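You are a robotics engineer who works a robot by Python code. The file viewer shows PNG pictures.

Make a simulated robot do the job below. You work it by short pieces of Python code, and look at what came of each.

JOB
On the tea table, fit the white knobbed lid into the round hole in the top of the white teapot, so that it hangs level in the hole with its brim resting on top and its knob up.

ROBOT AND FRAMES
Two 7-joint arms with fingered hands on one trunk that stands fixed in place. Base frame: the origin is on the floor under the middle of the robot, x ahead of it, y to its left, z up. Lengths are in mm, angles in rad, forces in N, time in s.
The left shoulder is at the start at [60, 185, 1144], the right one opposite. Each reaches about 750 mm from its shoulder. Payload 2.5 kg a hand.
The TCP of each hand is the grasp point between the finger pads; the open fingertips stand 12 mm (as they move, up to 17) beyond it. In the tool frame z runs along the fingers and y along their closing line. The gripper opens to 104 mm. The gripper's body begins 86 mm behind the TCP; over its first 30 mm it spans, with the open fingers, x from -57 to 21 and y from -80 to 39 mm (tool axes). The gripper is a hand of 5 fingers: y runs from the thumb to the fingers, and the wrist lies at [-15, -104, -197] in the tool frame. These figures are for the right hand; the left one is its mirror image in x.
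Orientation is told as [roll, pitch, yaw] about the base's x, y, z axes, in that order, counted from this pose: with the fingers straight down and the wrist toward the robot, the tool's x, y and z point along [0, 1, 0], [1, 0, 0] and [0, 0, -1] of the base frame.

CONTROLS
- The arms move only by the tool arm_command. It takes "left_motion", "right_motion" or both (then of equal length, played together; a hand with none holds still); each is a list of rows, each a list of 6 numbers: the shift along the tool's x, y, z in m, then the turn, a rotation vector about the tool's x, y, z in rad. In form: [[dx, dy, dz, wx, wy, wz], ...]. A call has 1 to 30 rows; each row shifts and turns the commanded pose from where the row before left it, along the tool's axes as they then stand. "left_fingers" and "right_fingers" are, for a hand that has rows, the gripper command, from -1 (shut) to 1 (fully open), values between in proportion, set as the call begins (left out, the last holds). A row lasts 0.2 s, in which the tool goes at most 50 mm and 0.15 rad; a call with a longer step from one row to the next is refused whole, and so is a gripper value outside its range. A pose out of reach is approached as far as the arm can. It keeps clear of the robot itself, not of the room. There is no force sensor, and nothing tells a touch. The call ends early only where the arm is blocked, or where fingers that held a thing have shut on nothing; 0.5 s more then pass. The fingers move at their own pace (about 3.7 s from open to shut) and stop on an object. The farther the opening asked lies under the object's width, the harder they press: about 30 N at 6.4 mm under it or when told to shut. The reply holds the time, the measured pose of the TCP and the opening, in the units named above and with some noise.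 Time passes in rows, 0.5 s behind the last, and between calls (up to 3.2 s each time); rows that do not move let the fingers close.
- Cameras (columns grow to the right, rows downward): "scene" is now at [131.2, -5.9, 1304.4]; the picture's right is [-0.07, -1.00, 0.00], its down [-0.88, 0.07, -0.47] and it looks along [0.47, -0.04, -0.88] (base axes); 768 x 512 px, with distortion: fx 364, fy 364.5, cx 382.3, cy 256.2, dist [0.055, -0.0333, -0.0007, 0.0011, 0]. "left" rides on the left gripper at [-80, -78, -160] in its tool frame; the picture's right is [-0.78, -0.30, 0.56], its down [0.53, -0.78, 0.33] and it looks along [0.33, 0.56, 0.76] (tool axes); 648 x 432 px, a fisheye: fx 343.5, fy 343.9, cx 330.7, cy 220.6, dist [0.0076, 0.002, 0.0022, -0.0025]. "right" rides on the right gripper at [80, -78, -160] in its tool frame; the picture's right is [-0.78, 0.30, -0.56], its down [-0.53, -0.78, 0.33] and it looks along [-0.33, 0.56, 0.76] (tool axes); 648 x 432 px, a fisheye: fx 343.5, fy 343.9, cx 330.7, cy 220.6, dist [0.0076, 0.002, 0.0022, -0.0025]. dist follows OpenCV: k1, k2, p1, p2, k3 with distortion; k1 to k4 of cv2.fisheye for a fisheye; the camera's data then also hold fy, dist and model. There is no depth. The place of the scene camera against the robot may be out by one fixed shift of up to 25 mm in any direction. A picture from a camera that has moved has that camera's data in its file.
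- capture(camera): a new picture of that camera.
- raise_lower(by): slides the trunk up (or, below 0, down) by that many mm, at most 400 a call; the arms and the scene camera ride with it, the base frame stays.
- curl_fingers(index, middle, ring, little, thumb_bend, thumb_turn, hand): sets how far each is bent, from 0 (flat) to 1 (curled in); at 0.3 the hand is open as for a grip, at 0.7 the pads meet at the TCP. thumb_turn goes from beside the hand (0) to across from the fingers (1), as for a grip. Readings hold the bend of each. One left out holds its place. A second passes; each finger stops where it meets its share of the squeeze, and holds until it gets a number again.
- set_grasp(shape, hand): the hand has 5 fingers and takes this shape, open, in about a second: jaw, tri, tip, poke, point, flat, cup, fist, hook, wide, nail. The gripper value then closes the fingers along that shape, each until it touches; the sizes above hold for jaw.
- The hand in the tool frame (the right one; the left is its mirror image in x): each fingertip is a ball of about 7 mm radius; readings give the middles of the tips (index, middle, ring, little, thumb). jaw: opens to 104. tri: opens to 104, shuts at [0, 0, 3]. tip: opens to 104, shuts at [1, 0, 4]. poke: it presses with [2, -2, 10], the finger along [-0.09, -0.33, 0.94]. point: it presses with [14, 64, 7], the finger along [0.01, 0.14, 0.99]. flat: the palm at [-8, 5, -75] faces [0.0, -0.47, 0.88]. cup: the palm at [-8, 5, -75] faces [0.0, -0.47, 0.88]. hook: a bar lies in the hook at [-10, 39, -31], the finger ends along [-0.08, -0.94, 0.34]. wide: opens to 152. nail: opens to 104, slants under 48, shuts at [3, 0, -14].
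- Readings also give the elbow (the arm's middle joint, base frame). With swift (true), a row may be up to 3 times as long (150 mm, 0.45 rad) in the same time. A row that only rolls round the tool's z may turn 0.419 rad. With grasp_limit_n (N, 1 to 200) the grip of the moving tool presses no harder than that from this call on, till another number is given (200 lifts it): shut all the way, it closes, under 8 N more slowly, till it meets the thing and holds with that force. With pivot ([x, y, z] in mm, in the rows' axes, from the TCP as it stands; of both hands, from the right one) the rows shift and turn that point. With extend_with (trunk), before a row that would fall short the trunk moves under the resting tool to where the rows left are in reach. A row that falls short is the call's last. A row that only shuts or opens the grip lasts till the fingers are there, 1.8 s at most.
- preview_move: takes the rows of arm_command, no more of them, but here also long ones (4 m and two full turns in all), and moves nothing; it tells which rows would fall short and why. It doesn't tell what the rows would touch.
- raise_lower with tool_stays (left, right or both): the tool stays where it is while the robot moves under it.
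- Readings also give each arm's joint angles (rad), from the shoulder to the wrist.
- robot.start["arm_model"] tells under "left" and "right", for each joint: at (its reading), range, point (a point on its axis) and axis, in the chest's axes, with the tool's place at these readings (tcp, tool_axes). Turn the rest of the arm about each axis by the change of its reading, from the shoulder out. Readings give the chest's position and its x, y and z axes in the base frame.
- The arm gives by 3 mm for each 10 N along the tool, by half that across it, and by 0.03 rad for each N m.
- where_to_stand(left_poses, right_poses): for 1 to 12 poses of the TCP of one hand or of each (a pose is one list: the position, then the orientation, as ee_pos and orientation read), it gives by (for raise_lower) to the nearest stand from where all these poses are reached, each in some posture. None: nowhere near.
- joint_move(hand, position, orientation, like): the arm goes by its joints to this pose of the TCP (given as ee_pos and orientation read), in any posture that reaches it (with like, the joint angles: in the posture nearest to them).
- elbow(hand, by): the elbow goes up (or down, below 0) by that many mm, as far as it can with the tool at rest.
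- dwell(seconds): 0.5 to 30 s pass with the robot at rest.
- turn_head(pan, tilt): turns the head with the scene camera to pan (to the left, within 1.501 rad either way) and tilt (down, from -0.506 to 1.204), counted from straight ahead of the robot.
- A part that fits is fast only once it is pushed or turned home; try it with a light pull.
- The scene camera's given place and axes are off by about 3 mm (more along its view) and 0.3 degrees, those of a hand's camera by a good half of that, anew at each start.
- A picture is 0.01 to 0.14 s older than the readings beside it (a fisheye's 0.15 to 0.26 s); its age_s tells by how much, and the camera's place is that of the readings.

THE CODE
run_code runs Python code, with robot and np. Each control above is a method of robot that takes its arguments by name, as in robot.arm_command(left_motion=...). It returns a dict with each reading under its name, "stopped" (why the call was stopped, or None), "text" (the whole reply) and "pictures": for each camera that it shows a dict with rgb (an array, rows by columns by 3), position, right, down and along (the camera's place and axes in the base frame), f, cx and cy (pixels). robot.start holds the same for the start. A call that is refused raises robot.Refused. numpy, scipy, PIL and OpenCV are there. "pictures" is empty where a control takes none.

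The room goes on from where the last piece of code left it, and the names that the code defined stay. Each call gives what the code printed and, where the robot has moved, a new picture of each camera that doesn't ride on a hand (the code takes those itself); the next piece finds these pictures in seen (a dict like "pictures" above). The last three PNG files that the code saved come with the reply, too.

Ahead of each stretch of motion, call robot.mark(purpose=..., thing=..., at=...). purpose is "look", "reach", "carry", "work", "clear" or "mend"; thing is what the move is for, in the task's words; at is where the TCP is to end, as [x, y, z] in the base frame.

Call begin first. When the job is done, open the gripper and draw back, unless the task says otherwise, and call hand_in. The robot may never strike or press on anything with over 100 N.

Request:
begin()

```text
The code runs in /workdir/runs/start0.
t: 0.0
left_ee_pos: [430.7, 207.5, 1091.4]
left_orientation: [0.0, 0.003, 0.0]
left_opening: 103.7
left_shape: jaw
left_bend: [0.3, 0.3, 0.3, 0.3, 0.3, 0.97]
left_fingertips: [[-6.1, 58.4, 3.5], [10.8, 59.0, 4.1], [27.7, 59.6, -0.1], [43.6, 57.6, -18.3], [0.0, -59.1, 2.8]]
left_joint angles: [1.445, 0.983, -0.792, 2.072, 1.257, -1.838, 0.883]
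left_elbow: [221.1, 403.5, 1136.9]
right_ee_pos: [465.9, -250.6, 1002.4]
right_orientation: [0.001, 0.002, -0.001]
right_opening: 103.6
right_shape: jaw
right_bend: [0.3, 0.3, 0.3, 0.3, 0.3, 0.97]
right_fingertips: [[5.8, 57.6, 3.5], [-11.1, 58.4, 3.8], [-28.1, 58.7, -0.2], [-43.4, 57.3, -18.7], [1.0, -59.4, 1.9]]
right_joint angles: [0.913, 0.986, -0.494, 2.019, -2.15, 1.665, -2.498]
right_elbow: [197.1, -404.9, 1061.4]
trunk travel left (down, up): [-699.0, 151.0]
chest position: [3.9, 0.3, 1144.5]
chest axes: [[1.0, 0.0, -0.0035], [0.0, 1.0, 0.0001], [0.0035, -0.0001, 1.0]]
head pan, tilt: [-0.075, 1.073]
at 0 s; pictures: scene
```

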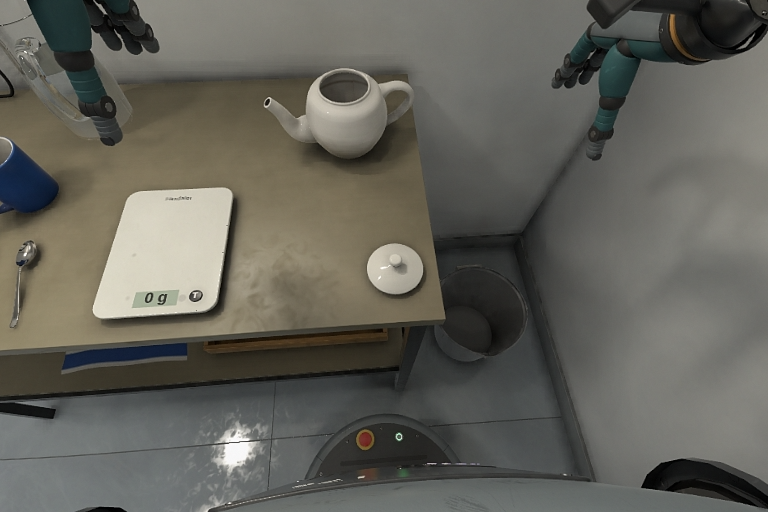

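```python
from PIL import Image
import cv2
print(robot.start.keys())
print(robot.start['arm_model'])
P={}
for c in ['scene','left','right']:
    r=robot.capture(camera=c)
    p=r['pictures'][c]; P[c]=p
    print(c,{k:v for k,v in p.items() if k!='rgb'})
Image.fromarray(P['left']['rgb']).save('l.png')
Image.fromarray(P['right']['rgb']).save('r.png')
Image.fromarray(P['scene']['rgb']).crop((250,50,470,330)).resize((880,1120),Image.BICUBIC).save('s.png')
```

```text
dict_keys(['stopped', 'text', 't', 'left_ee_pos', 'left_orientation', 'left_opening', 'left_shape', 'left_bend', 'left_fingertips', 'left_joint angles', 'left_elbow', 'right_ee_pos', 'right_orientation', 'right_opening', 'right_shape', 'right_bend', 'right_fingertips', 'right_joint angles', 'right_elbow', 'trunk travel left (down, up)', 'chest position', 'chest axes', 'head pan, tilt', 'pictures', 'arm_model'])
{'left': {'at': [1.44548, 0.98297, -0.79273, 2.07118, 1.25699, -1.83713, 0.88349], 'range': [[-1.15192, 2.96706], [-0.40143, 2.56563], [-2.56563, 2.56563], [0.03491, 2.51327], [-2.86234, 2.86234], [-2.00713, 2.00713], [-3.00197, 3.00197]], 'point': [[56.0, 125.0, 0.1], [56.0, 185.2, 0.1], [100.6, 252.6, -5.3], [218.1, 402.0, -5.6], [260.9, 351.9, 46.6], [317.6, 222.6, 147.3], [351.0, 222.6, 103.5]], 'axis': [[0.0, -1.0, 0.0001], [0.1215, 0.0001, 0.9926], [-0.5504, -0.8322, 0.0675], [0.4933, -0.3893, -0.7779], [-0.327, 0.7457, -0.5805], [-0.6145, -0.6345, -0.4688], [-0.6066, 0.0, 0.795]], 'slides': [False, False, False, False, False, False, False], 'tcp': [423.2, 207.6, -49.4], 'tool_axes': [[-0.0001, 1.0, -0.0001], [1.0, 0.0001, 0.006], [0.006, -0.0001, -1.0]]}, 'right': {'at': [0.91298, 0.98663, -0.49463, 2.01987, -2.15042, 1.66539, -2.49739], 'range': [[-1.15192, 2.96706], [-0.40143, 2.56563], [-2.56563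, 2.56563], [0.03491, 2.51327], [-2.86234, 2.86234], [-2.00713, 2.00713], [-3.00197, 3.00197]], 'point': [[56.0, -124.6, 0.2], [56.0, -184.8, 0.2], [91.5, -252.4, -27.0], [191.2, -404.8, -81.3], [253.4, -368.8, -37.8], [353.2, -265.1, 58.9], [386.6, -265.1, 15.1]], 'axis': [[0.0, -1.0, 0.0001], [-0.6086, -0.0001, -0.7935], [0.4376, -0.8342, -0.3355], [-0.2937, -0.4853, 0.8236], [0.5756, 0.5981, 0.5577], [-0.4777, 0.7994, -0.3643], [0.6064, 0.0, -0.7952]], 'slides': [False, False, False, False, False, False, False], 'tcp': [458.8, -250.1, -137.8], 'tool_axes': [[-0.0001, 1.0, -0.0001], [1.0, 0.0001, 0.0057], [0.0057, -0.0001, -1.0]]}}
scene {'position': array([ 131.2,   -5.9, 1304.4]), 'right': array([-7.430e-02, -9.972e-01,  1.000e-04]), 'down': array([-0.8784,  0.0654, -0.4735]), 'along': array([ 0.4722, -0.0353, -0.8808]), 'f': 364.0, 'cx': 382.3, 'cy': 256.2, 'fy': 364.5, 'dist': array([ 0.055 , -0.0333, -0.0007,  0.0011,  0.    ]), 'model': 'radial', 'age_s': 0.14}
left {'position': array([ 353.5,  127.7, 1252.6]), 'right': array([-0.2974, -0.7749, -0.5577]), 'down': array([-0.7777,  0.5355, -0.3293]), 'along': array([ 0.5538,  0.3358, -0.7619]), 'f': 343.5, 'cx': 330.7, 'cy': 220.6, 'fy': 343.9, 'dist': array([ 0.0076,  0.002 ,  0.0022, -0.0025]), 'model': 'fisheye', 'age_s': 0.218}
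right {'position': array([ 387.2, -170.6, 1163.8]), 'right': array([ 0.2968, -0.7761,  0.5564]), 'down': array([-0.7771, -0.535 , -0.3317]), 'along': array([ 0.5551, -0.3339, -0.7619]), 'f': 343.5, 'cx': 330.7, 'cy': 220.6, 'fy': 343.9, 'dist': array([ 0.0076,  0.002 ,  0.0022, -0.0025]), 'model': 'fisheye', 'age_s': 0.245}
at 0 s; pictures: l.png, r.png, s.png
```

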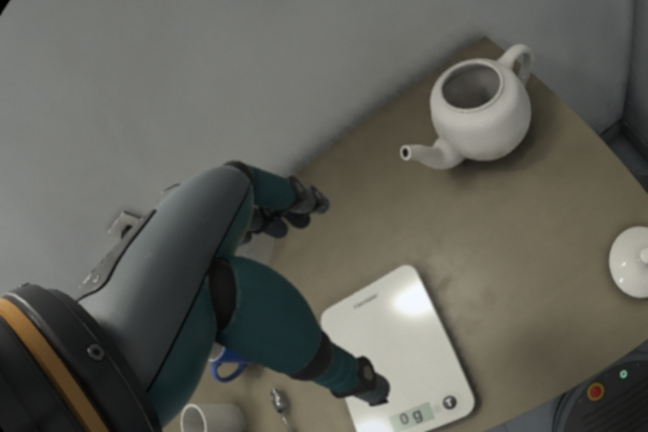

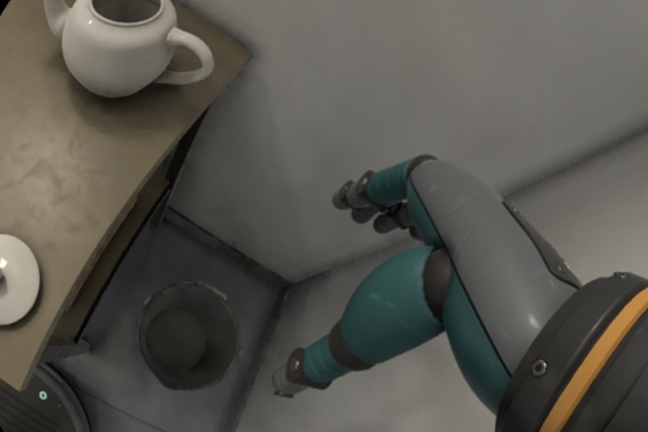

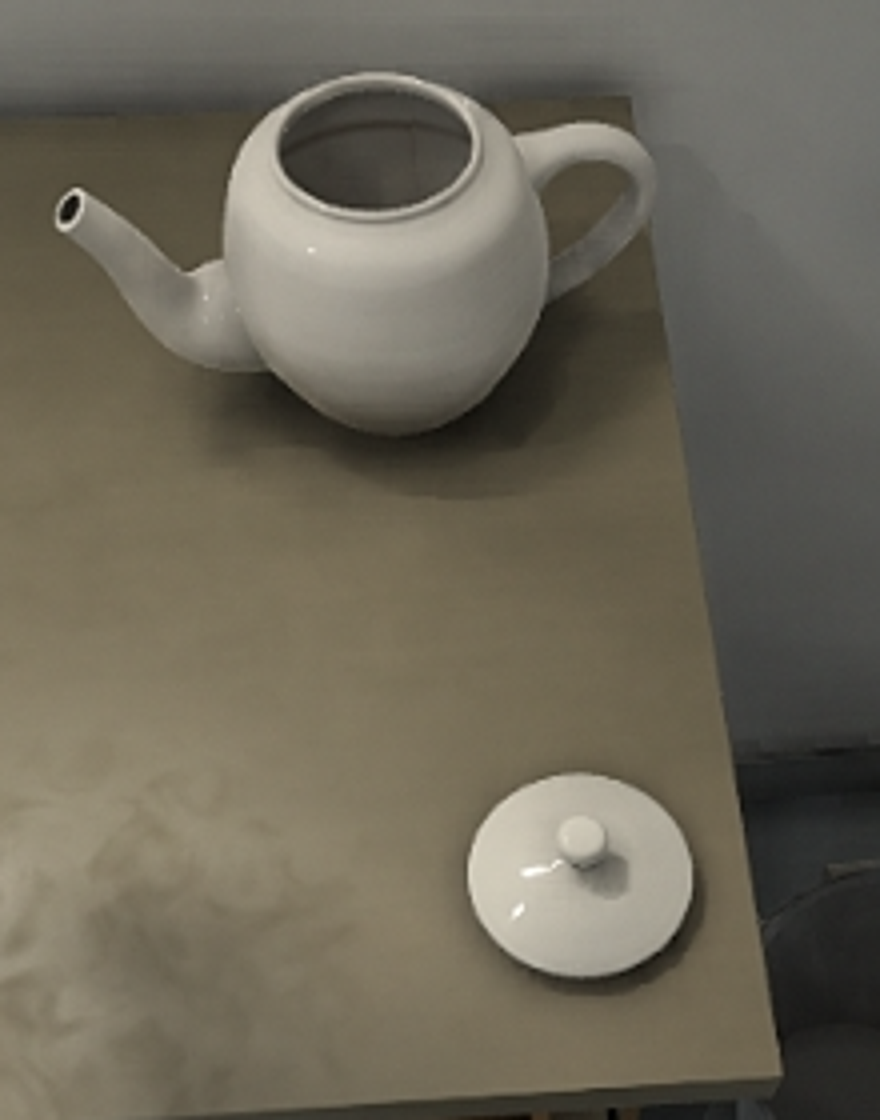

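```python
def Rm(p): return np.array([p['right'],p['down'],p['along']])
def K(p): return np.array([[p['f'],0,p['cx']],[0,p.get('fy',p['f']),p['cy']],[0,0,1.]])
def ray(p,uv):
    uv=np.array(uv,float).reshape(-1,1,2)
    if p['model']=='fisheye': n=cv2.fisheye.undistortPoints(uv,K(p),np.array(p['dist'],float))
    else: n=cv2.undistortPoints(uv,K(p),np.array(p['dist'],float))
    n=n.reshape(-1,2); d=np.c_[n,np.ones(len(n))]@Rm(p)
    return d/np.linalg.norm(d,axis=1)[:,None]
def proj(p,X,off=0):
    X=np.array(X,float).reshape(-1,3); c=(X-p['position']-off)@np.linalg.inv(Rm(p))
    if p['model']=='fisheye': u,_=cv2.fisheye.projectPoints(c.reshape(-1,1,3),np.zeros(3),np.zeros(3),K(p),np.array(p['dist'],float))
    else: u,_=cv2.projectPoints(c.reshape(-1,1,3),np.zeros(3),np.zeros(3),K(p),np.array(p['dist'],float))
    return u.reshape(-1,2)
def tri(obs):
    A=np.zeros((3,3));b=np.zeros(3);L=[]
    for p,uv in obs:
        d=ray(p,uv)[0];M=np.eye(3)-np.outer(d,d);A+=M;b+=M@p['position'];L.append((M,p['position']))
    X=np.linalg.solve(A,b);return X.round(1),[round(float(np.linalg.norm(M@(X-o))),1) for M,o in L]
def onz(p,uv,z,off=0):
    d=ray(p,uv);o=p['position']+off;return o+d*((z-o[2])/d[:,2])[:,None]
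def crop(p,box,s,name,pts=None,grid=10,gain=1):
    x0,y0,x1,y1=box
    im=cv2.resize(np.ascontiguousarray(p['rgb'][y0:y1,x0:x1]),None,fx=s,fy=s,interpolation=cv2.INTER_CUBIC)
    im=np.clip(im*float(gain),0,255).astype(np.uint8)
    if grid:
        for x in range((x0//grid+1)*grid,x1,grid):
            X=int((x-x0+.5)*s);cv2.line(im,(X,0),(X,8),(255,255,0),1);cv2.putText(im,str(x),(X-12,20),0,.35,(255,255,0),1)
        for y in range((y0//grid+1)*grid,y1,grid):
            Y=int((y-y0+.5)*s);cv2.line(im,(0,Y),(8,Y),(255,255,0),1);cv2.putText(im,str(y),(10,Y+4),0,.35,(255,255,0),1)
    if pts is not None:
        for u,v in pts: cv2.circle(im,(int(round((u-x0+.5)*s-.5)),int(round((v-y0+.5)*s-.5))),1,(255,0,0),-1)
    Image.fromarray(im).save(name)
print('spout',tri([(P['scene'],(267,101.7)),(P['left'],(405,152.5))]))
print('far corner',tri([(P['scene'],(408,74)),(P['left'],(485,36)),(P['right'],(252,53))]),tri([(P['left'],(485,36)),(P['right'],(252,53))]))
print('near corner',tri([(P['scene'],(445,319)),(P['right'],(20,390))]))
print('green',tri([(P['scene'],(399,437)),(P['left'],(623,374)),(P['right'],(43,395))]),tri([(P['left'],(623,374)),(P['right'],(43,395))]))
print('T',tri([(P['scene'],(196,296)),(P['left'],(450,402))]))
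crop(P['left'],(390,20,550,180),6,'a.png')
crop(P['right'],(30,0,270,120),5,'b.png')
crop(P['scene'],(355,230,435,305),12,'c.png')
```

```text
spout (array([636.5, 146.2, 900. ]), [6.3, 6.3])
far corner (array([ 823.9, -101.2,  807.9]), [9.9, 6.2, 5.4]) (array([825.5, -96.1, 807.2]), [2.8, 2.8])
near corner (array([ 292.3, -103.4,  808.7]), [3.7, 3.7])
green (array([164.4, -46.3, 240.7]), [6.3, 8.6, 4.5]) (array([159.1, -43.8, 222.4]), [5.5, 5.5])
T (array([342.7, 247.3, 824.5]), [7.5, 7.5])
at 0 s; pictures: a.png, b.png, c.png
```

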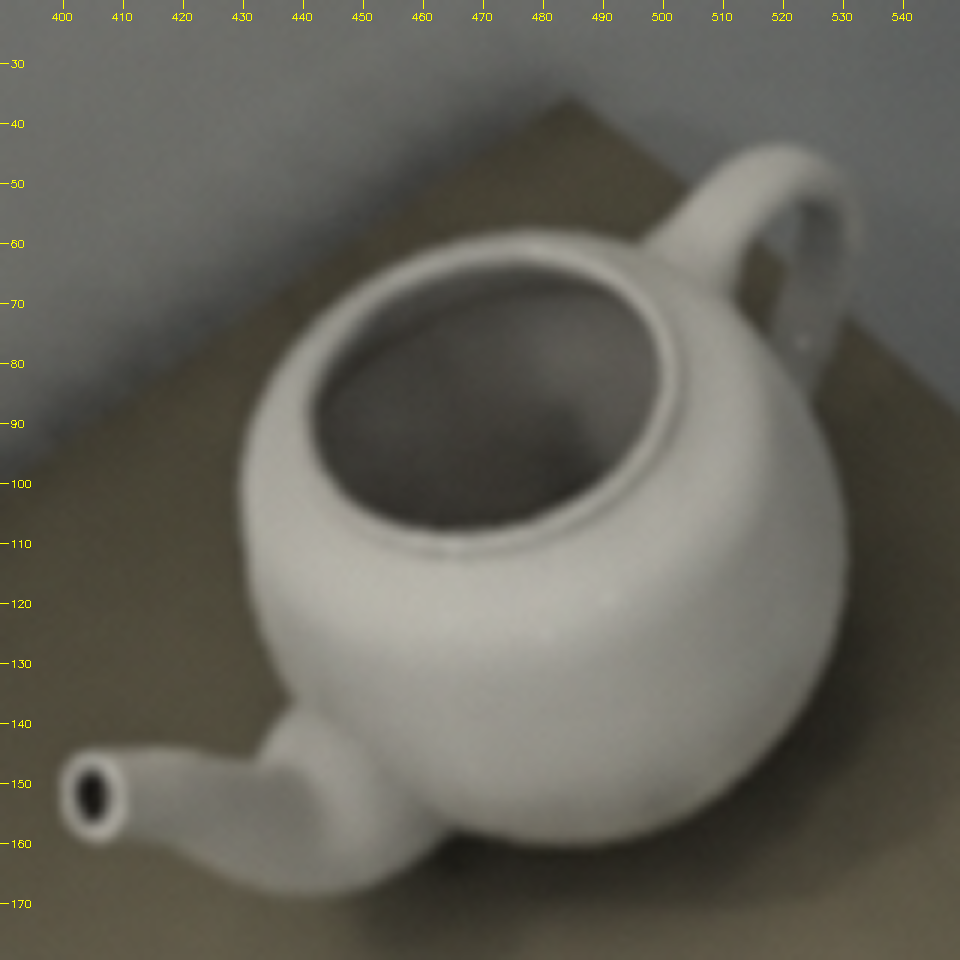

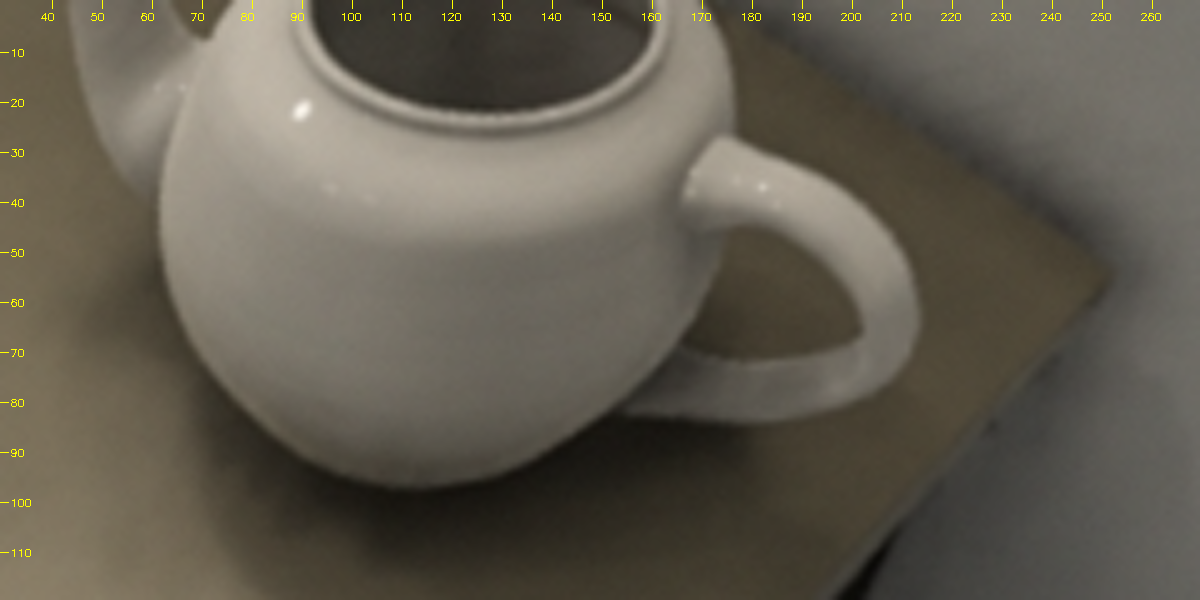

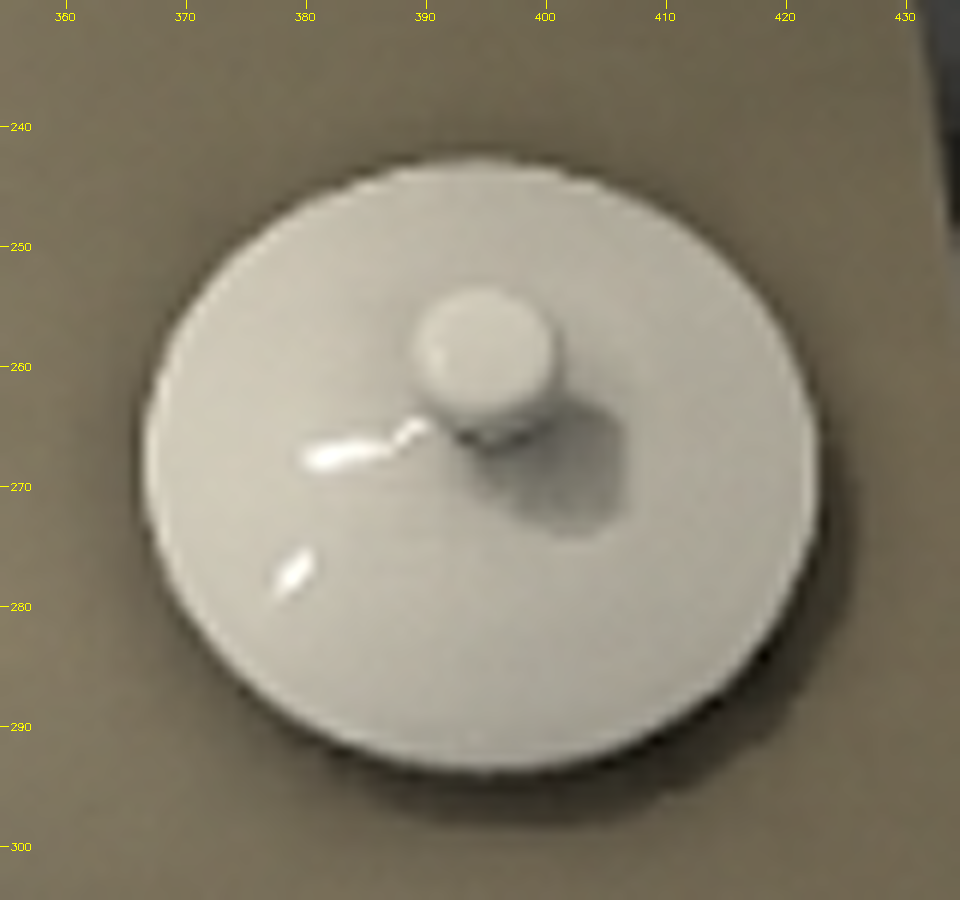

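```python
from scipy import ndimage as ndi
from scipy.optimize import least_squares
from scipy.spatial.transform import Rotation as Rot
def gray(p): return p['rgb'].astype(float).mean(2)
def edges(p,c,ax,ang0,ang1,sign,w=4,n=60,rot=0):
    g=ndi.gaussian_filter(gray(p),.6);out=[]
    cr,sr=np.cos(rot),np.sin(rot)
    for a in np.radians(np.linspace(ang0,ang1,n)):
        e=np.array([ax[0]*np.cos(a),ax[1]*np.sin(a)]);e=np.array([cr*e[0]-sr*e[1],sr*e[0]+cr*e[1]]);L=np.linalg.norm(e);d=e/L
        t=np.arange(L-w,L+w,.1);xy=np.array(c)+t[:,None]*d
        if xy[:,0].min()<1 or xy[:,1].min()<1 or xy[:,0].max()>g.shape[1]-2 or xy[:,1].max()>g.shape[0]-2: continue
        v=ndi.map_coordinates(g,[xy[:,1],xy[:,0]],order=3);gr=np.gradient(v)*sign
        out.append(xy[np.argmax(gr)])
    return np.array(out)
E={}
E['hs']=edges(P['scene'],(344,86),(24.5,16.5),0,354,1,3)
E['hl']=edges(P['left'],(470.5,85.5),(30,21.5),0,354,1,3,rot=np.radians(-18))
E['hr']=edges(P['right'],(126,-1),(35,23),0,180,1,3)
E['ls']=edges(P['scene'],(394.5,268),(28,25.5),0,354,-1,3)
E['ll']=edges(P['left'],(638,262),(29,36),60,300,-1,5)
E['lr']=edges(P['right'],(2,279),(38,45),-100,100,-1,6)
crop(P['scene'],(310,55,380,115),8,'a1.png',E['hs']);crop(P['left'],(435,55,505,115),8,'a2.png',E['hl']);crop(P['right'],(85,0,170,60),8,'a3.png',E['hr'])
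Image.fromarray(np.hstack([np.array(Image.open(f'a{i}.png')) for i in (1,2,3)])).save('a.png')
crop(P['left'],(590,210,648,320),8,'b1.png',E['ll']);crop(P['right'],(0,225,60,335),8,'b2.png',E['lr'])
Image.fromarray(np.hstack([np.array(Image.open(f'b{i}.png')) for i in (1,2)])).save('b.png')
Image.open('a.png').save('a.png')
crop(P['scene'],(540,40,660,170),7,'c.png')
```

```text
at 0 s; pictures: b.png, a.png, c.png
```

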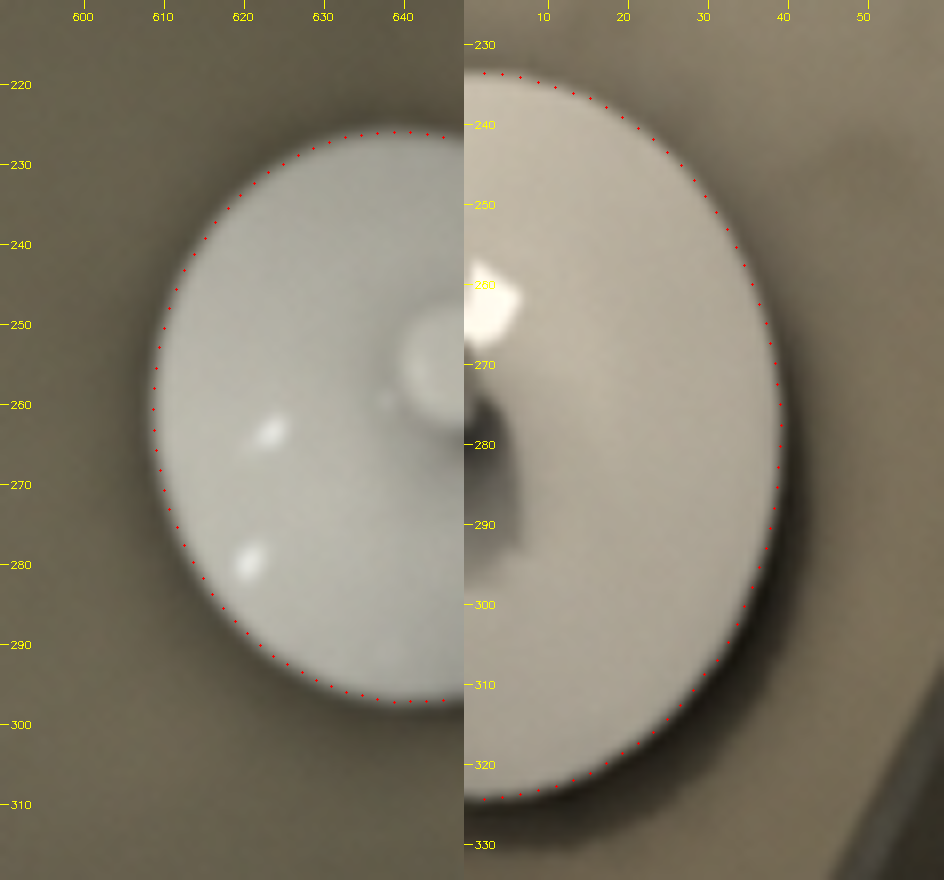

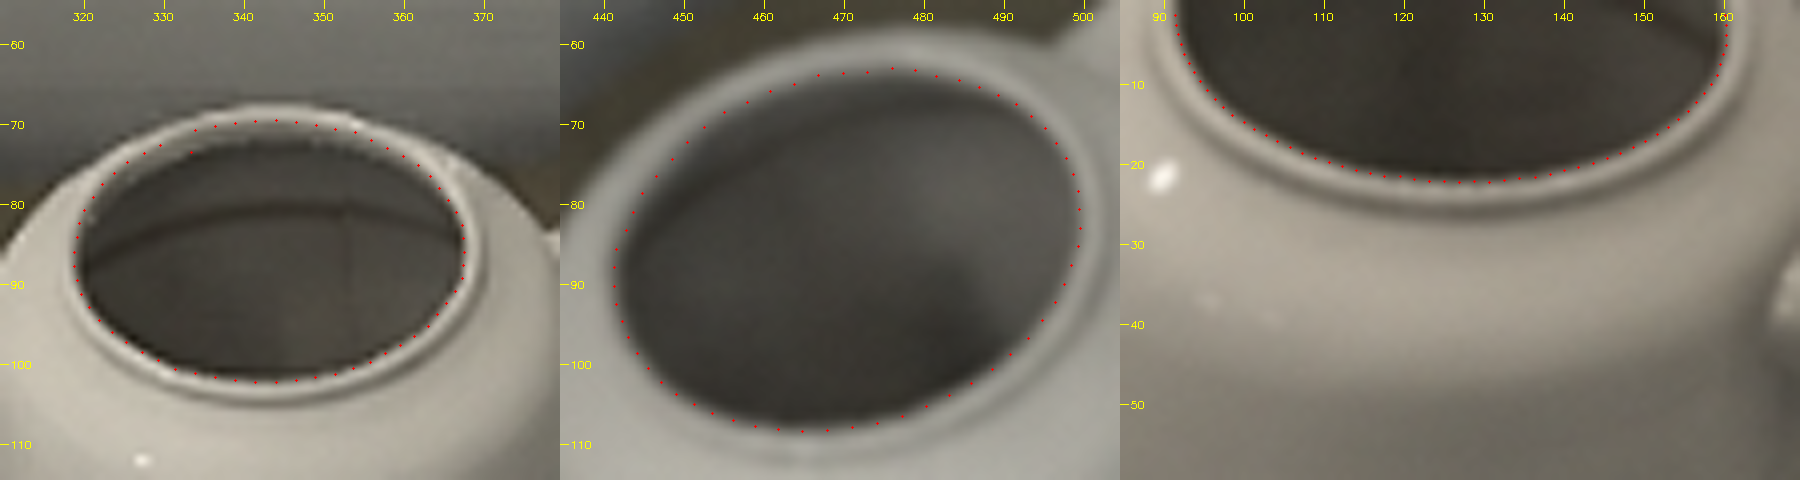

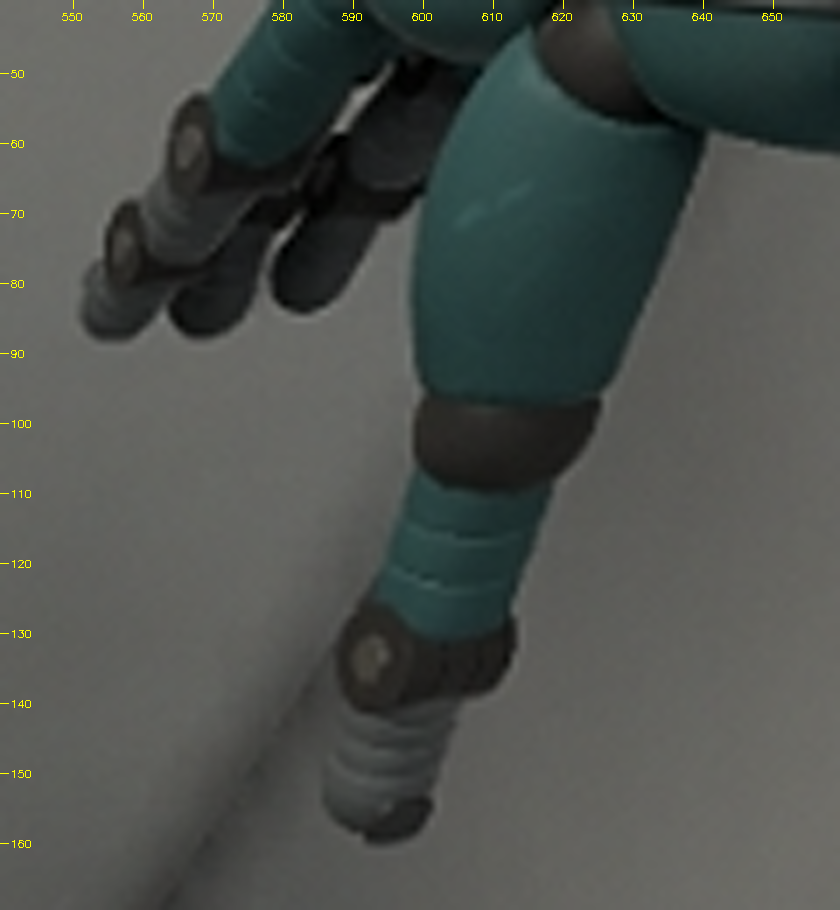

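```python
R0=np.array([[0,1,0],[1,0,0],[0,0,-1.]]).T
def Rt(o): return Rot.from_euler('xyz',o).as_matrix()@R0
S=robot.start
def tips(r,h): return np.array(r[h+'_ee_pos'])+np.array(r[h+'_fingertips'])@Rt(r[h+'_orientation']).T
for h in('left','right'):
    print(h,proj(P['scene'],tips(S,h)).round(1).tolist(), proj(P[h],tips(S,h)).round(1).tolist())
def adj(p,v):
    q=dict(p);R=Rot.from_rotvec(v[3:]).as_matrix();q['position']=p['position']+v[:3]
    for k in('right','down','along'):q[k]=R@p[k]
    return q
def cres(p,pts,c):
    X=onz(p,pts,c[2]);return np.hypot(X[:,0]-c[0],X[:,1]-c[1])-c[3]
pts=[[('scene',(267,101.7)),('left',(405,152))],[('scene',(408,74)),('left',(484.5,35)),('right',(253,53))],[('scene',(445,319)),('right',(20,390))],[('scene',(399,437)),('left',(623,374)),('right',(43,395))],[('scene',(196,296)),('left',(450,402))],[('scene',(365,439)),('left',(595.5,392))]]
X0=[tri([(P[c],u) for c,u in o])[0] for o in pts]
def f(x):
    Q={c:adj(P[c],x[6*i:6*i+6]) for i,c in enumerate(['scene','left','right'])}
    r=[x[0:3]/14,x[3:6]/.004,x[6:9]/1.5,x[9:12]/.003,x[12:15]/1.5,x[15:18]/.003]
    for c in Q:
        r.append(cres(Q[c],E['h'+c[0]],x[18:22])/1.5);r.append(cres(Q[c],E['l'+c[0]],x[22:26])/1.5)
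    for i,o in enumerate(pts):
        for c,u in o: r.append((proj(Q[c],x[26+3*i:29+3*i])[0]-u)/1.)
    r.append((proj(Q['scene'],tips(S,'right')[[0,1,2,4]])-np.array([[556,83],[569,82.5],[583.5,79],[593,152.5]])).ravel()/2)
    return np.concatenate(r)
x0=np.r_[np.zeros(18),630,10,920,38,360,-45,820,40,np.ravel(X0)]
s=least_squares(f,x0,loss='soft_l1',x_scale='jac');x=s.x
np.set_printoptions(suppress=True,precision=3,linewidth=150)
print(x[:18].reshape(3,6));print('hole',x[18:22],'lid',x[22:26]);print(x[26:].reshape(-1,3),s.cost)
print(np.sqrt(np.diag(np.linalg.inv(s.jac.T@s.jac)))[:26])
Q={c:adj(P[c],x[6*i:6*i+6]) for i,c in enumerate(['scene','left','right'])}
for z in (830,835,840,845,850): print(z,onz(Q['scene'],[(395,258.8),(389,258.8),(401,258.8)],z).round(1).tolist())
crop(P['scene'],(60,0,180,160),6,'c.png',proj(Q['scene'],tips(S,'left')))
```

```text
left [[136.4, 46.6], [118.7, 47.6], [97.8, 43.7], [66.0, 26.5], [92.8, 136.4]] [[322.4, 202.8], [303.5, 216.3], [281.2, 226.8], [247.0, 233.0], [378.0, 382.4]]
right [[550.0, 83.2], [563.2, 82.2], [578.2, 78.3], [598.7, 64.2], [585.4, 152.1]] [[340.2, 203.2], [359.4, 216.3], [381.4, 227.3], [415.3, 232.2], [284.0, 380.5]]
[[-4.442 10.91   5.102 -0.002  0.001  0.003]
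 [ 0.213 -0.001 -0.844 -0.001 -0.006  0.   ]
 [-0.656 -0.25   0.152 -0.     0.003 -0.002]]
hole [651.1    29.89  917.243  38.706] lid [372.071 -32.37  811.786  42.981]
[[623.194 149.569 915.312]
 [832.196 -98.778 803.894]
 [290.303 -98.601 799.284]
 [162.339 -43.738 227.932]
 [342.571 254.721 820.874]
 [163.256  45.884 244.322]] 15.764639945063681
[2.021 2.346 2.021 0.003 0.003 0.003 1.268 1.436 1.288 0.003 0.004 0.003 1.324 1.219 1.085 0.003 0.003 0.003 3.121 1.3   2.555 0.343 1.513 1.123
 3.22  0.361]
830 [[377.5, -32.8, 830.0], [378.1, -23.9, 830.0], [376.8, -41.8, 830.0]]
835 [[374.9, -32.5, 835.0], [375.5, -23.6, 835.0], [374.2, -41.3, 835.0]]
840 [[372.2, -32.1, 840.0], [372.9, -23.3, 840.0], [371.6, -40.8, 840.0]]
845 [[369.6, -31.7, 845.0], [370.2, -23.0, 845.0], [369.0, -40.3, 845.0]]
850 [[367.0, -31.3, 850.0], [367.6, -22.7, 850.0], [366.4, -39.8, 850.0]]
at 0 s; pictures: c.png
```

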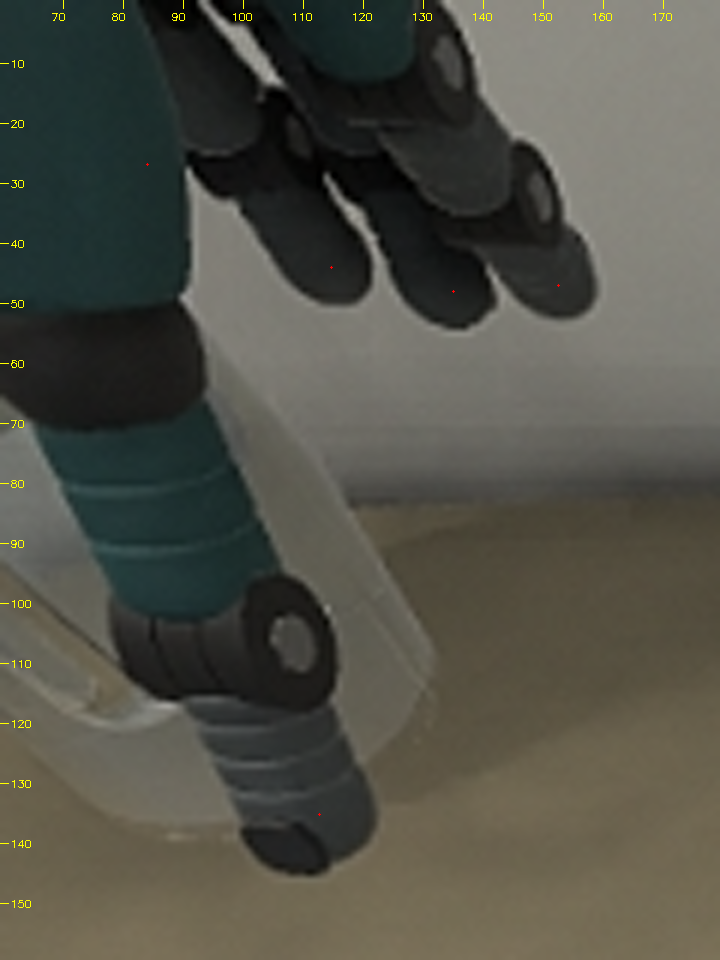

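```python
def rows_to(p0,R_0,path):
    # path: list of (pos,R) -> tool-frame rows
    out=[];p=np.array(p0,float);R=R_0
    for q,Rq in path:
        out.append(list(np.r_[R.T@(np.array(q)-p)/1000,Rot.from_matrix(R.T@Rq).as_rotvec()]));p=np.array(q,float);R=Rq
    return [[float(v) for v in r] for r in out]
for h,yaws in(('right',[0,.3,.6]),('left',[0,-.25,-.5])):
    for yw in yaws:
        for pit in (0,-.12):
            o=[0,pit,yw]
            path=[([372,-32,900],Rt(o)),([372,-32,837],Rt(o)),([372,-32,900],Rt(o)),([500,0,985],Rt(o)),([651,30,985],Rt(o)),([651,30,943],Rt(o))]
            r=robot.preview_move(**{h+'_motion':rows_to(S[h+'_ee_pos'],Rt(S[h+'_orientation']),path)})
            print(h,o,r['text'])
print(Rt([0,-.12,0]))
```

```text
right [0, 0, 0] every row is in reach
right fingertips at the last pose, as now bent (base frame): [[707.0, 37.0, 941.0], [708.0, 20.0, 940.0], [708.0, 3.0, 944.0], [706.0, -12.0, 963.0], [590.0, 30.0, 942.0]]
right [0, -0.12, 0] every row is in reach
right fingertips at the last pose, as now bent (base frame): [[707.0, 37.0, 948.0], [709.0, 20.0, 947.0], [708.0, 3.0, 951.0], [704.0, -12.0, 970.0], [591.0, 30.0, 935.0]]
right [0, 0, 0.3] every row is in reach
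right fingertips at the last pose, as now bent (base frame): [[703.0, 53.0, 941.0], [709.0, 37.0, 940.0], [714.0, 21.0, 944.0], [717.0, 6.0, 963.0], [593.0, 13.0, 942.0]]
right [0, -0.12, 0.3] every row is in reach
right fingertips at the last pose, as now bent (base frame): [[703.0, 53.0, 948.0], [709.0, 37.0, 947.0], [714.0, 21.0, 951.0], [714.0, 5.0, 970.0], [594.0, 13.0, 935.0]]
right [0, 0, 0.6] right hand would fall short: row 5, 6 (row 5: joint 7 at its end (1 is at the shoulder); short by 37.0 mm and 0.0 rad; no clear posture reaches the last pose from here; it does with the tool turned by [0.14, -0.209, 0.0] rad about the base axes; with extend_with the robot looks for a place from which the rows are in reach)
right fingertips at the last pose, as now bent (base frame): [[694.0, 68.0, 941.0], [704.0, 55.0, 940.0], [714.0, 41.0, 944.0], [721.0, 27.0, 963.0], [601.0, -3.0, 942.0]]
right [0, -0.12, 0.6] right hand would fall short: row 5, 6 (row 5: joint 7 at its end (1 is at the shoulder); short by 15.0 mm and 0.0 rad; another posture of the arm reaches the last pose; with extend_with the robot looks for a place from which the rows are in reach)
right fingertips at the last pose, as now bent (base frame): [[694.0, 68.0, 948.0], [704.0, 55.0, 947.0], [714.0, 40.0, 951.0], [719.0, 26.0, 970.0], [601.0, -3.0, 935.0]]
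left [0, 0, 0] every row is in reach
left fingertips at the last pose, as now bent (base frame): [[708.0, 24.0, 942.0], [709.0, 41.0, 941.0], [710.0, 58.0, 945.0], [707.0, 73.0, 964.0], [591.0, 30.0, 942.0]]
left [0, -0.12, 0] every row is in reach
left fingertips at the last pose, as now bent (base frame): [[708.0, 24.0, 949.0], [709.0, 41.0, 948.0], [710.0, 58.0, 952.0], [705.0, 73.0, 970.0], [592.0, 30.0, 935.0]]
left [0, 0, -0.25] every row is in reach
left fingertips at the last pose, as now bent (base frame): [[705.0, 10.0, 942.0], [710.0, 26.0, 941.0], [715.0, 42.0, 945.0], [716.0, 58.0, 964.0], [593.0, 45.0, 942.0]]
left [0, -0.12, -0.25] every row is in reach
left fingertips at the last pose, as now bent (base frame): [[705.0, 10.0, 949.0], [710.0, 26.0, 948.0], [715.0, 42.0, 952.0], [714.0, 58.0, 970.0], [594.0, 44.0, 935.0]]
left [0, 0, -0.5] every row is in reach
left fingertips at the last pose, as now bent (base frame): [[698.0, -3.0, 942.0], [707.0, 11.0, 941.0], [716.0, 26.0, 945.0], [721.0, 40.0, 964.0], [599.0, 58.0, 942.0]]
left [0, -0.12, -0.5] every row is in reach
left fingertips at the last pose, as now bent (base frame): [[698.0, -3.0, 949.0], [707.0, 11.0, 948.0], [716.0, 26.0, 952.0], [719.0, 42.0, 970.0], [599.0, 58.0, 935.0]]
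[[ 0.     0.993  0.12 ]
 [ 1.     0.     0.   ]
 [ 0.     0.12  -0.993]]
at 0 s; pictures: scene
```

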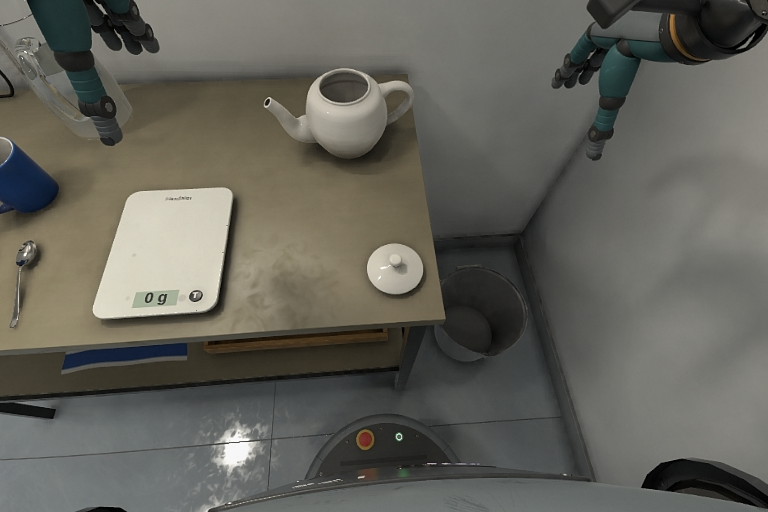

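```python
for yw in (0,.15):
    o=[0,0,yw]
    for xx in (665,680):
        path=[([372,-32,900],Rt(o)),([372,-32,837],Rt(o)),([372,-32,900],Rt(o)),([500,0,985],Rt(o)),([xx,35,975],Rt(o)),([xx,35,938],Rt(o))]
        print(yw,xx,robot.preview_move(right_motion=rows_to(S['right_ee_pos'],Rt(S['right_orientation']),path))['text'].split('\n')[0])
def ease(n): 
    t=np.arange(1,n+1)/n; return t*t*(3-2*t)
def bez(ctrl,s):
    c=[np.array(v,float) for v in ctrl]
    while len(c)>1: c=[(1-s)*a+s*b for a,b in zip(c[:-1],c[1:])]
    return c[0]
cmd={'p':np.array(S['right_ee_pos'],float),'R':Rt(S['right_orientation'])}
def go(ctrl,R1,n,hold=0,**kw):
    global last
    p0,Ra=cmd['p'],cmd['R'];w=Rot.from_matrix(Ra.T@R1).as_rotvec()
    path=[(bez([p0]+list(ctrl),s),Ra@Rot.from_rotvec(w*s).as_matrix()) for s in ease(n)]
    rows=rows_to(p0,Ra,path)+[[0.]*6]*hold
    last=robot.arm_command(right_motion=rows,**kw)
    cmd['p'],cmd['R']=path[-1]
    print(last['stopped'],{k:last[k] for k in last if k.startswith('right') or k in('t','chest position')})
    return last
def snap():
    return {c:robot.capture(camera=c)['pictures'][c] for c in('scene','left','right')}
robot.mark(purpose='reach',thing='white knobbed lid',at=[372,-30,880])
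r=robot.set_grasp(shape='tri',hand='right');print(r['right_fingertips'],r['right_ee_pos'])
RG=Rt([0,0,0])
go([[410,-90,990],[372,-30,930],[372,-30,880]],RG,13,right_fingers=-0.1)
P1=snap()
Image.fromarray(P1['right']['rgb']).resize((1296,864),Image.BICUBIC).save('r.png')
```

```text
0 665 right hand would fall short: row 5, 6 (row 5: the arm is stretched; short by 16.0 mm and 0.0 rad; no clear posture reaches the last pose from here; it does with the tool turned by [0.367, -0.367, 0.0] rad about the base axes; with extend_with the robot looks for a place from which the rows are in reach)
0 680 right hand would fall short: row 5, 6 (row 5: the arm is stretched; short by 30.0 mm and 0.0 rad; no clear posture reaches the last pose from here; it does with the tool turned by [0.367, -0.367, 0.0] rad about the base axes; with extend_with the robot looks for a place from which the rows are in reach)
0.15 665 right hand would fall short: row 5, 6 (row 5: the arm is stretched; short by 14.0 mm and 0.0 rad; no clear posture reaches the last pose from here; it does with the tool turned by [0.419, -0.314, 0.0] rad about the base axes; with extend_with the robot looks for a place from which the rows are in reach)
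0.15 680 right hand would fall short: row 5, 6 (row 5: the arm is stretched; short by 27.0 mm and 0.0 rad; no clear posture reaches the last pose from here; it does with the tool turned by [0.419, -0.314, 0.0] rad about the base axes; with extend_with the robot looks for a place from which the rows are in reach)
[[8.9, 58.8, 3.1], [-8.5, 59.2, 4.6], [-25.5, -7.5, -49.6], [-36.2, -9.4, -55.6], [1.0, -59.4, 1.9]] [466.1, -250.6, 1001.9]
None {'t': 4.5, 'right_ee_pos': [370.4, -31.2, 879.8], 'right_orientation': [0.001, 0.002, -0.001], 'right_opening': 45.1, 'right_shape': 'tri', 'right_bend': [0.52, 0.52, 0.95, 0.96, 0.54, 1.0], 'right_fingertips': [[9.5, 29.5, 2.9], [-9.3, 30.2, 3.9], [-25.1, -6.6, -54.9], [-35.4, -7.9, -61.6], [0.3, -31.1, 2.6]], 'right_joint angles': [1.311, 0.51, -1.621, 2.286, -2.496, 1.709, -1.412], 'right_elbow': [297.2, -298.3, 1080.9], "right joints allow a turn about the tool's z of": [4.887, -1.222], 'chest position': [4.4, 2.8, 1143.0]}
at 4 s; pictures: scene, r.png
```

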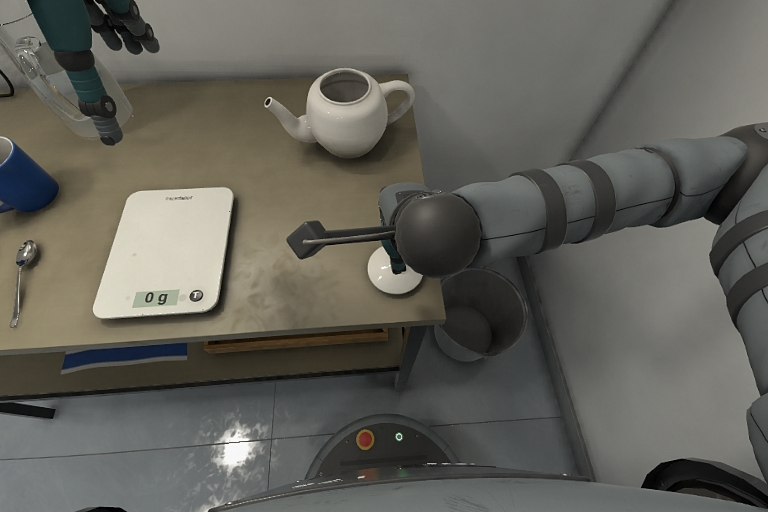

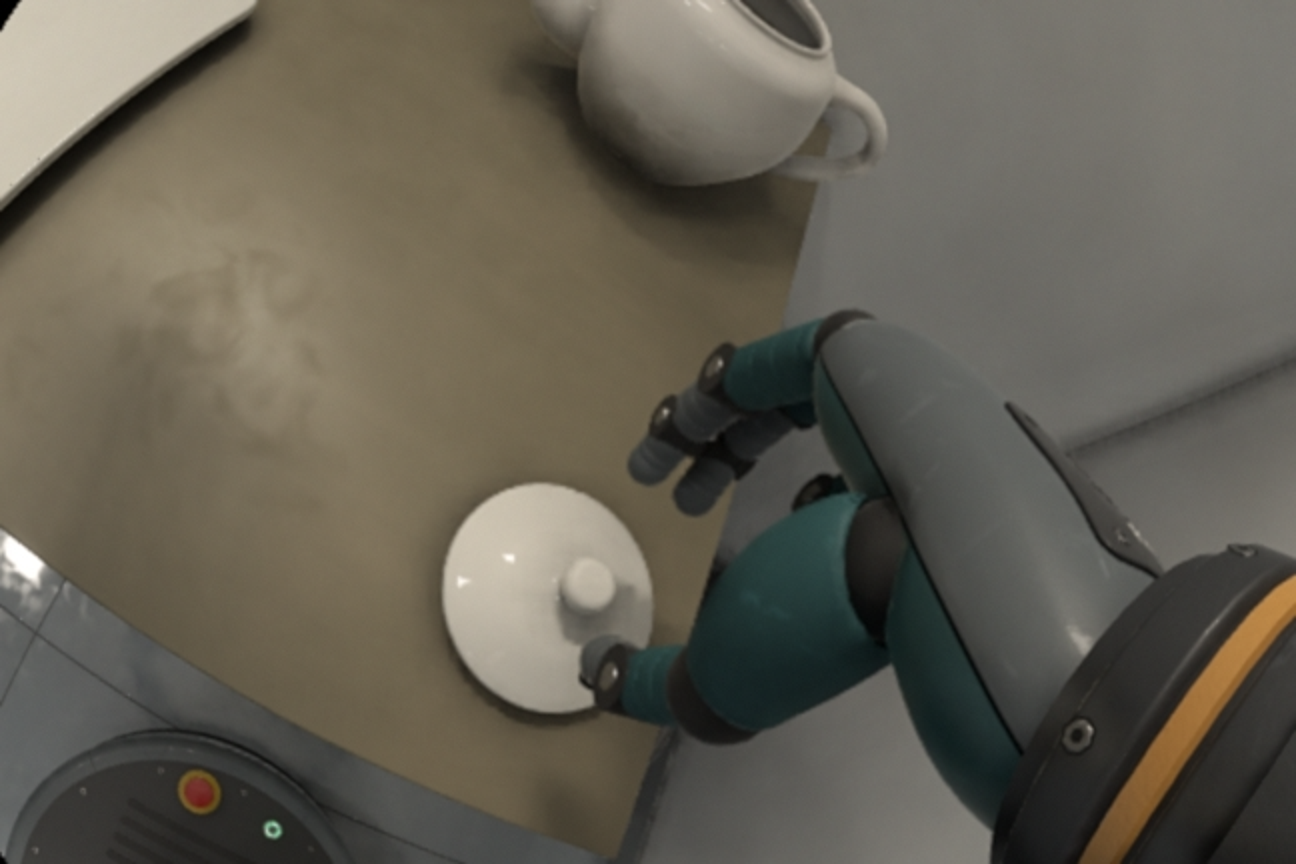

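```python
L1=last
E['l1']=np.vstack([edges(P1['right'],(274,299),(52,58),78,375,-1,4,n=70,rot=0)])
E['h1']=None
crop(P1['right'],(210,230,340,365),8,'a.png',E['l1'])
crop(P1['right'],(350,0,430,45),10,'b.png')
crop(P1['right'],(265,265,325,325),16,'c.png',gain=1.2)
Ra=Rt(L1['right_orientation'])
q=adj(P1['right'],x[12:18])
for z in (806,809,812,815):
    s1=least_squares(lambda c:cres(q,E['l1'],[c[0],c[1],z,c[2]]),[372,-32,43],loss='soft_l1',f_scale=.3);print(z,s1.x,s1.cost)
print(tri([(q,(295,292.5)),(Q['scene'],(395,258.8)),(Q['left'],(647.5,255.5))]))
print(proj(q,tips(L1,'right')),proj(P1['right'],tips(L1,'right')))
for o in ([0,-.1,0],[.05,-.1,0],[0,-.12,.1]):
    for xx in (660,670):
        path=[([372,-32,837],Rt(o)),([372,-32,900],Rt(o)),([500,0,975],Rt(o)),([xx,35,975],Rt(o)),([xx,35,938],Rt(o))]
        print(o,xx,robot.preview_move(right_motion=rows_to(cmd['p'],cmd['R'],path))['text'].split('\n')[0][:130])
```

```text
806 [373.541 -33.471  43.942] 0.457548868816873
809 [372.489 -32.389  43.378] 0.44703357419275996
812 [371.436 -31.308  42.813] 0.43660993838319395
815 [370.384 -30.227  42.248] 0.4262789142989795
(array([370.5, -31.7, 842.1]), [1.0, 0.5, 0.7])
[[327.229 233.134]
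 [349.939 248.315]
 [428.351 295.014]
 [451.809 303.815]
 [306.797 331.882]] [[327.139 235.203]
 [349.875 250.384]
 [428.461 297.5  ]
 [451.948 306.299]
 [306.631 334.203]]
[0, -0.1, 0] 660 every row is in reach
[0, -0.1, 0] 670 every row is in reach
[0.05, -0.1, 0] 660 every row is in reach
[0.05, -0.1, 0] 670 every row is in reach
[0, -0.12, 0.1] 660 every row is in reach
[0, -0.12, 0.1] 670 every row is in reach
at 4 s; pictures: scene, a.png, b.png, c.png
```

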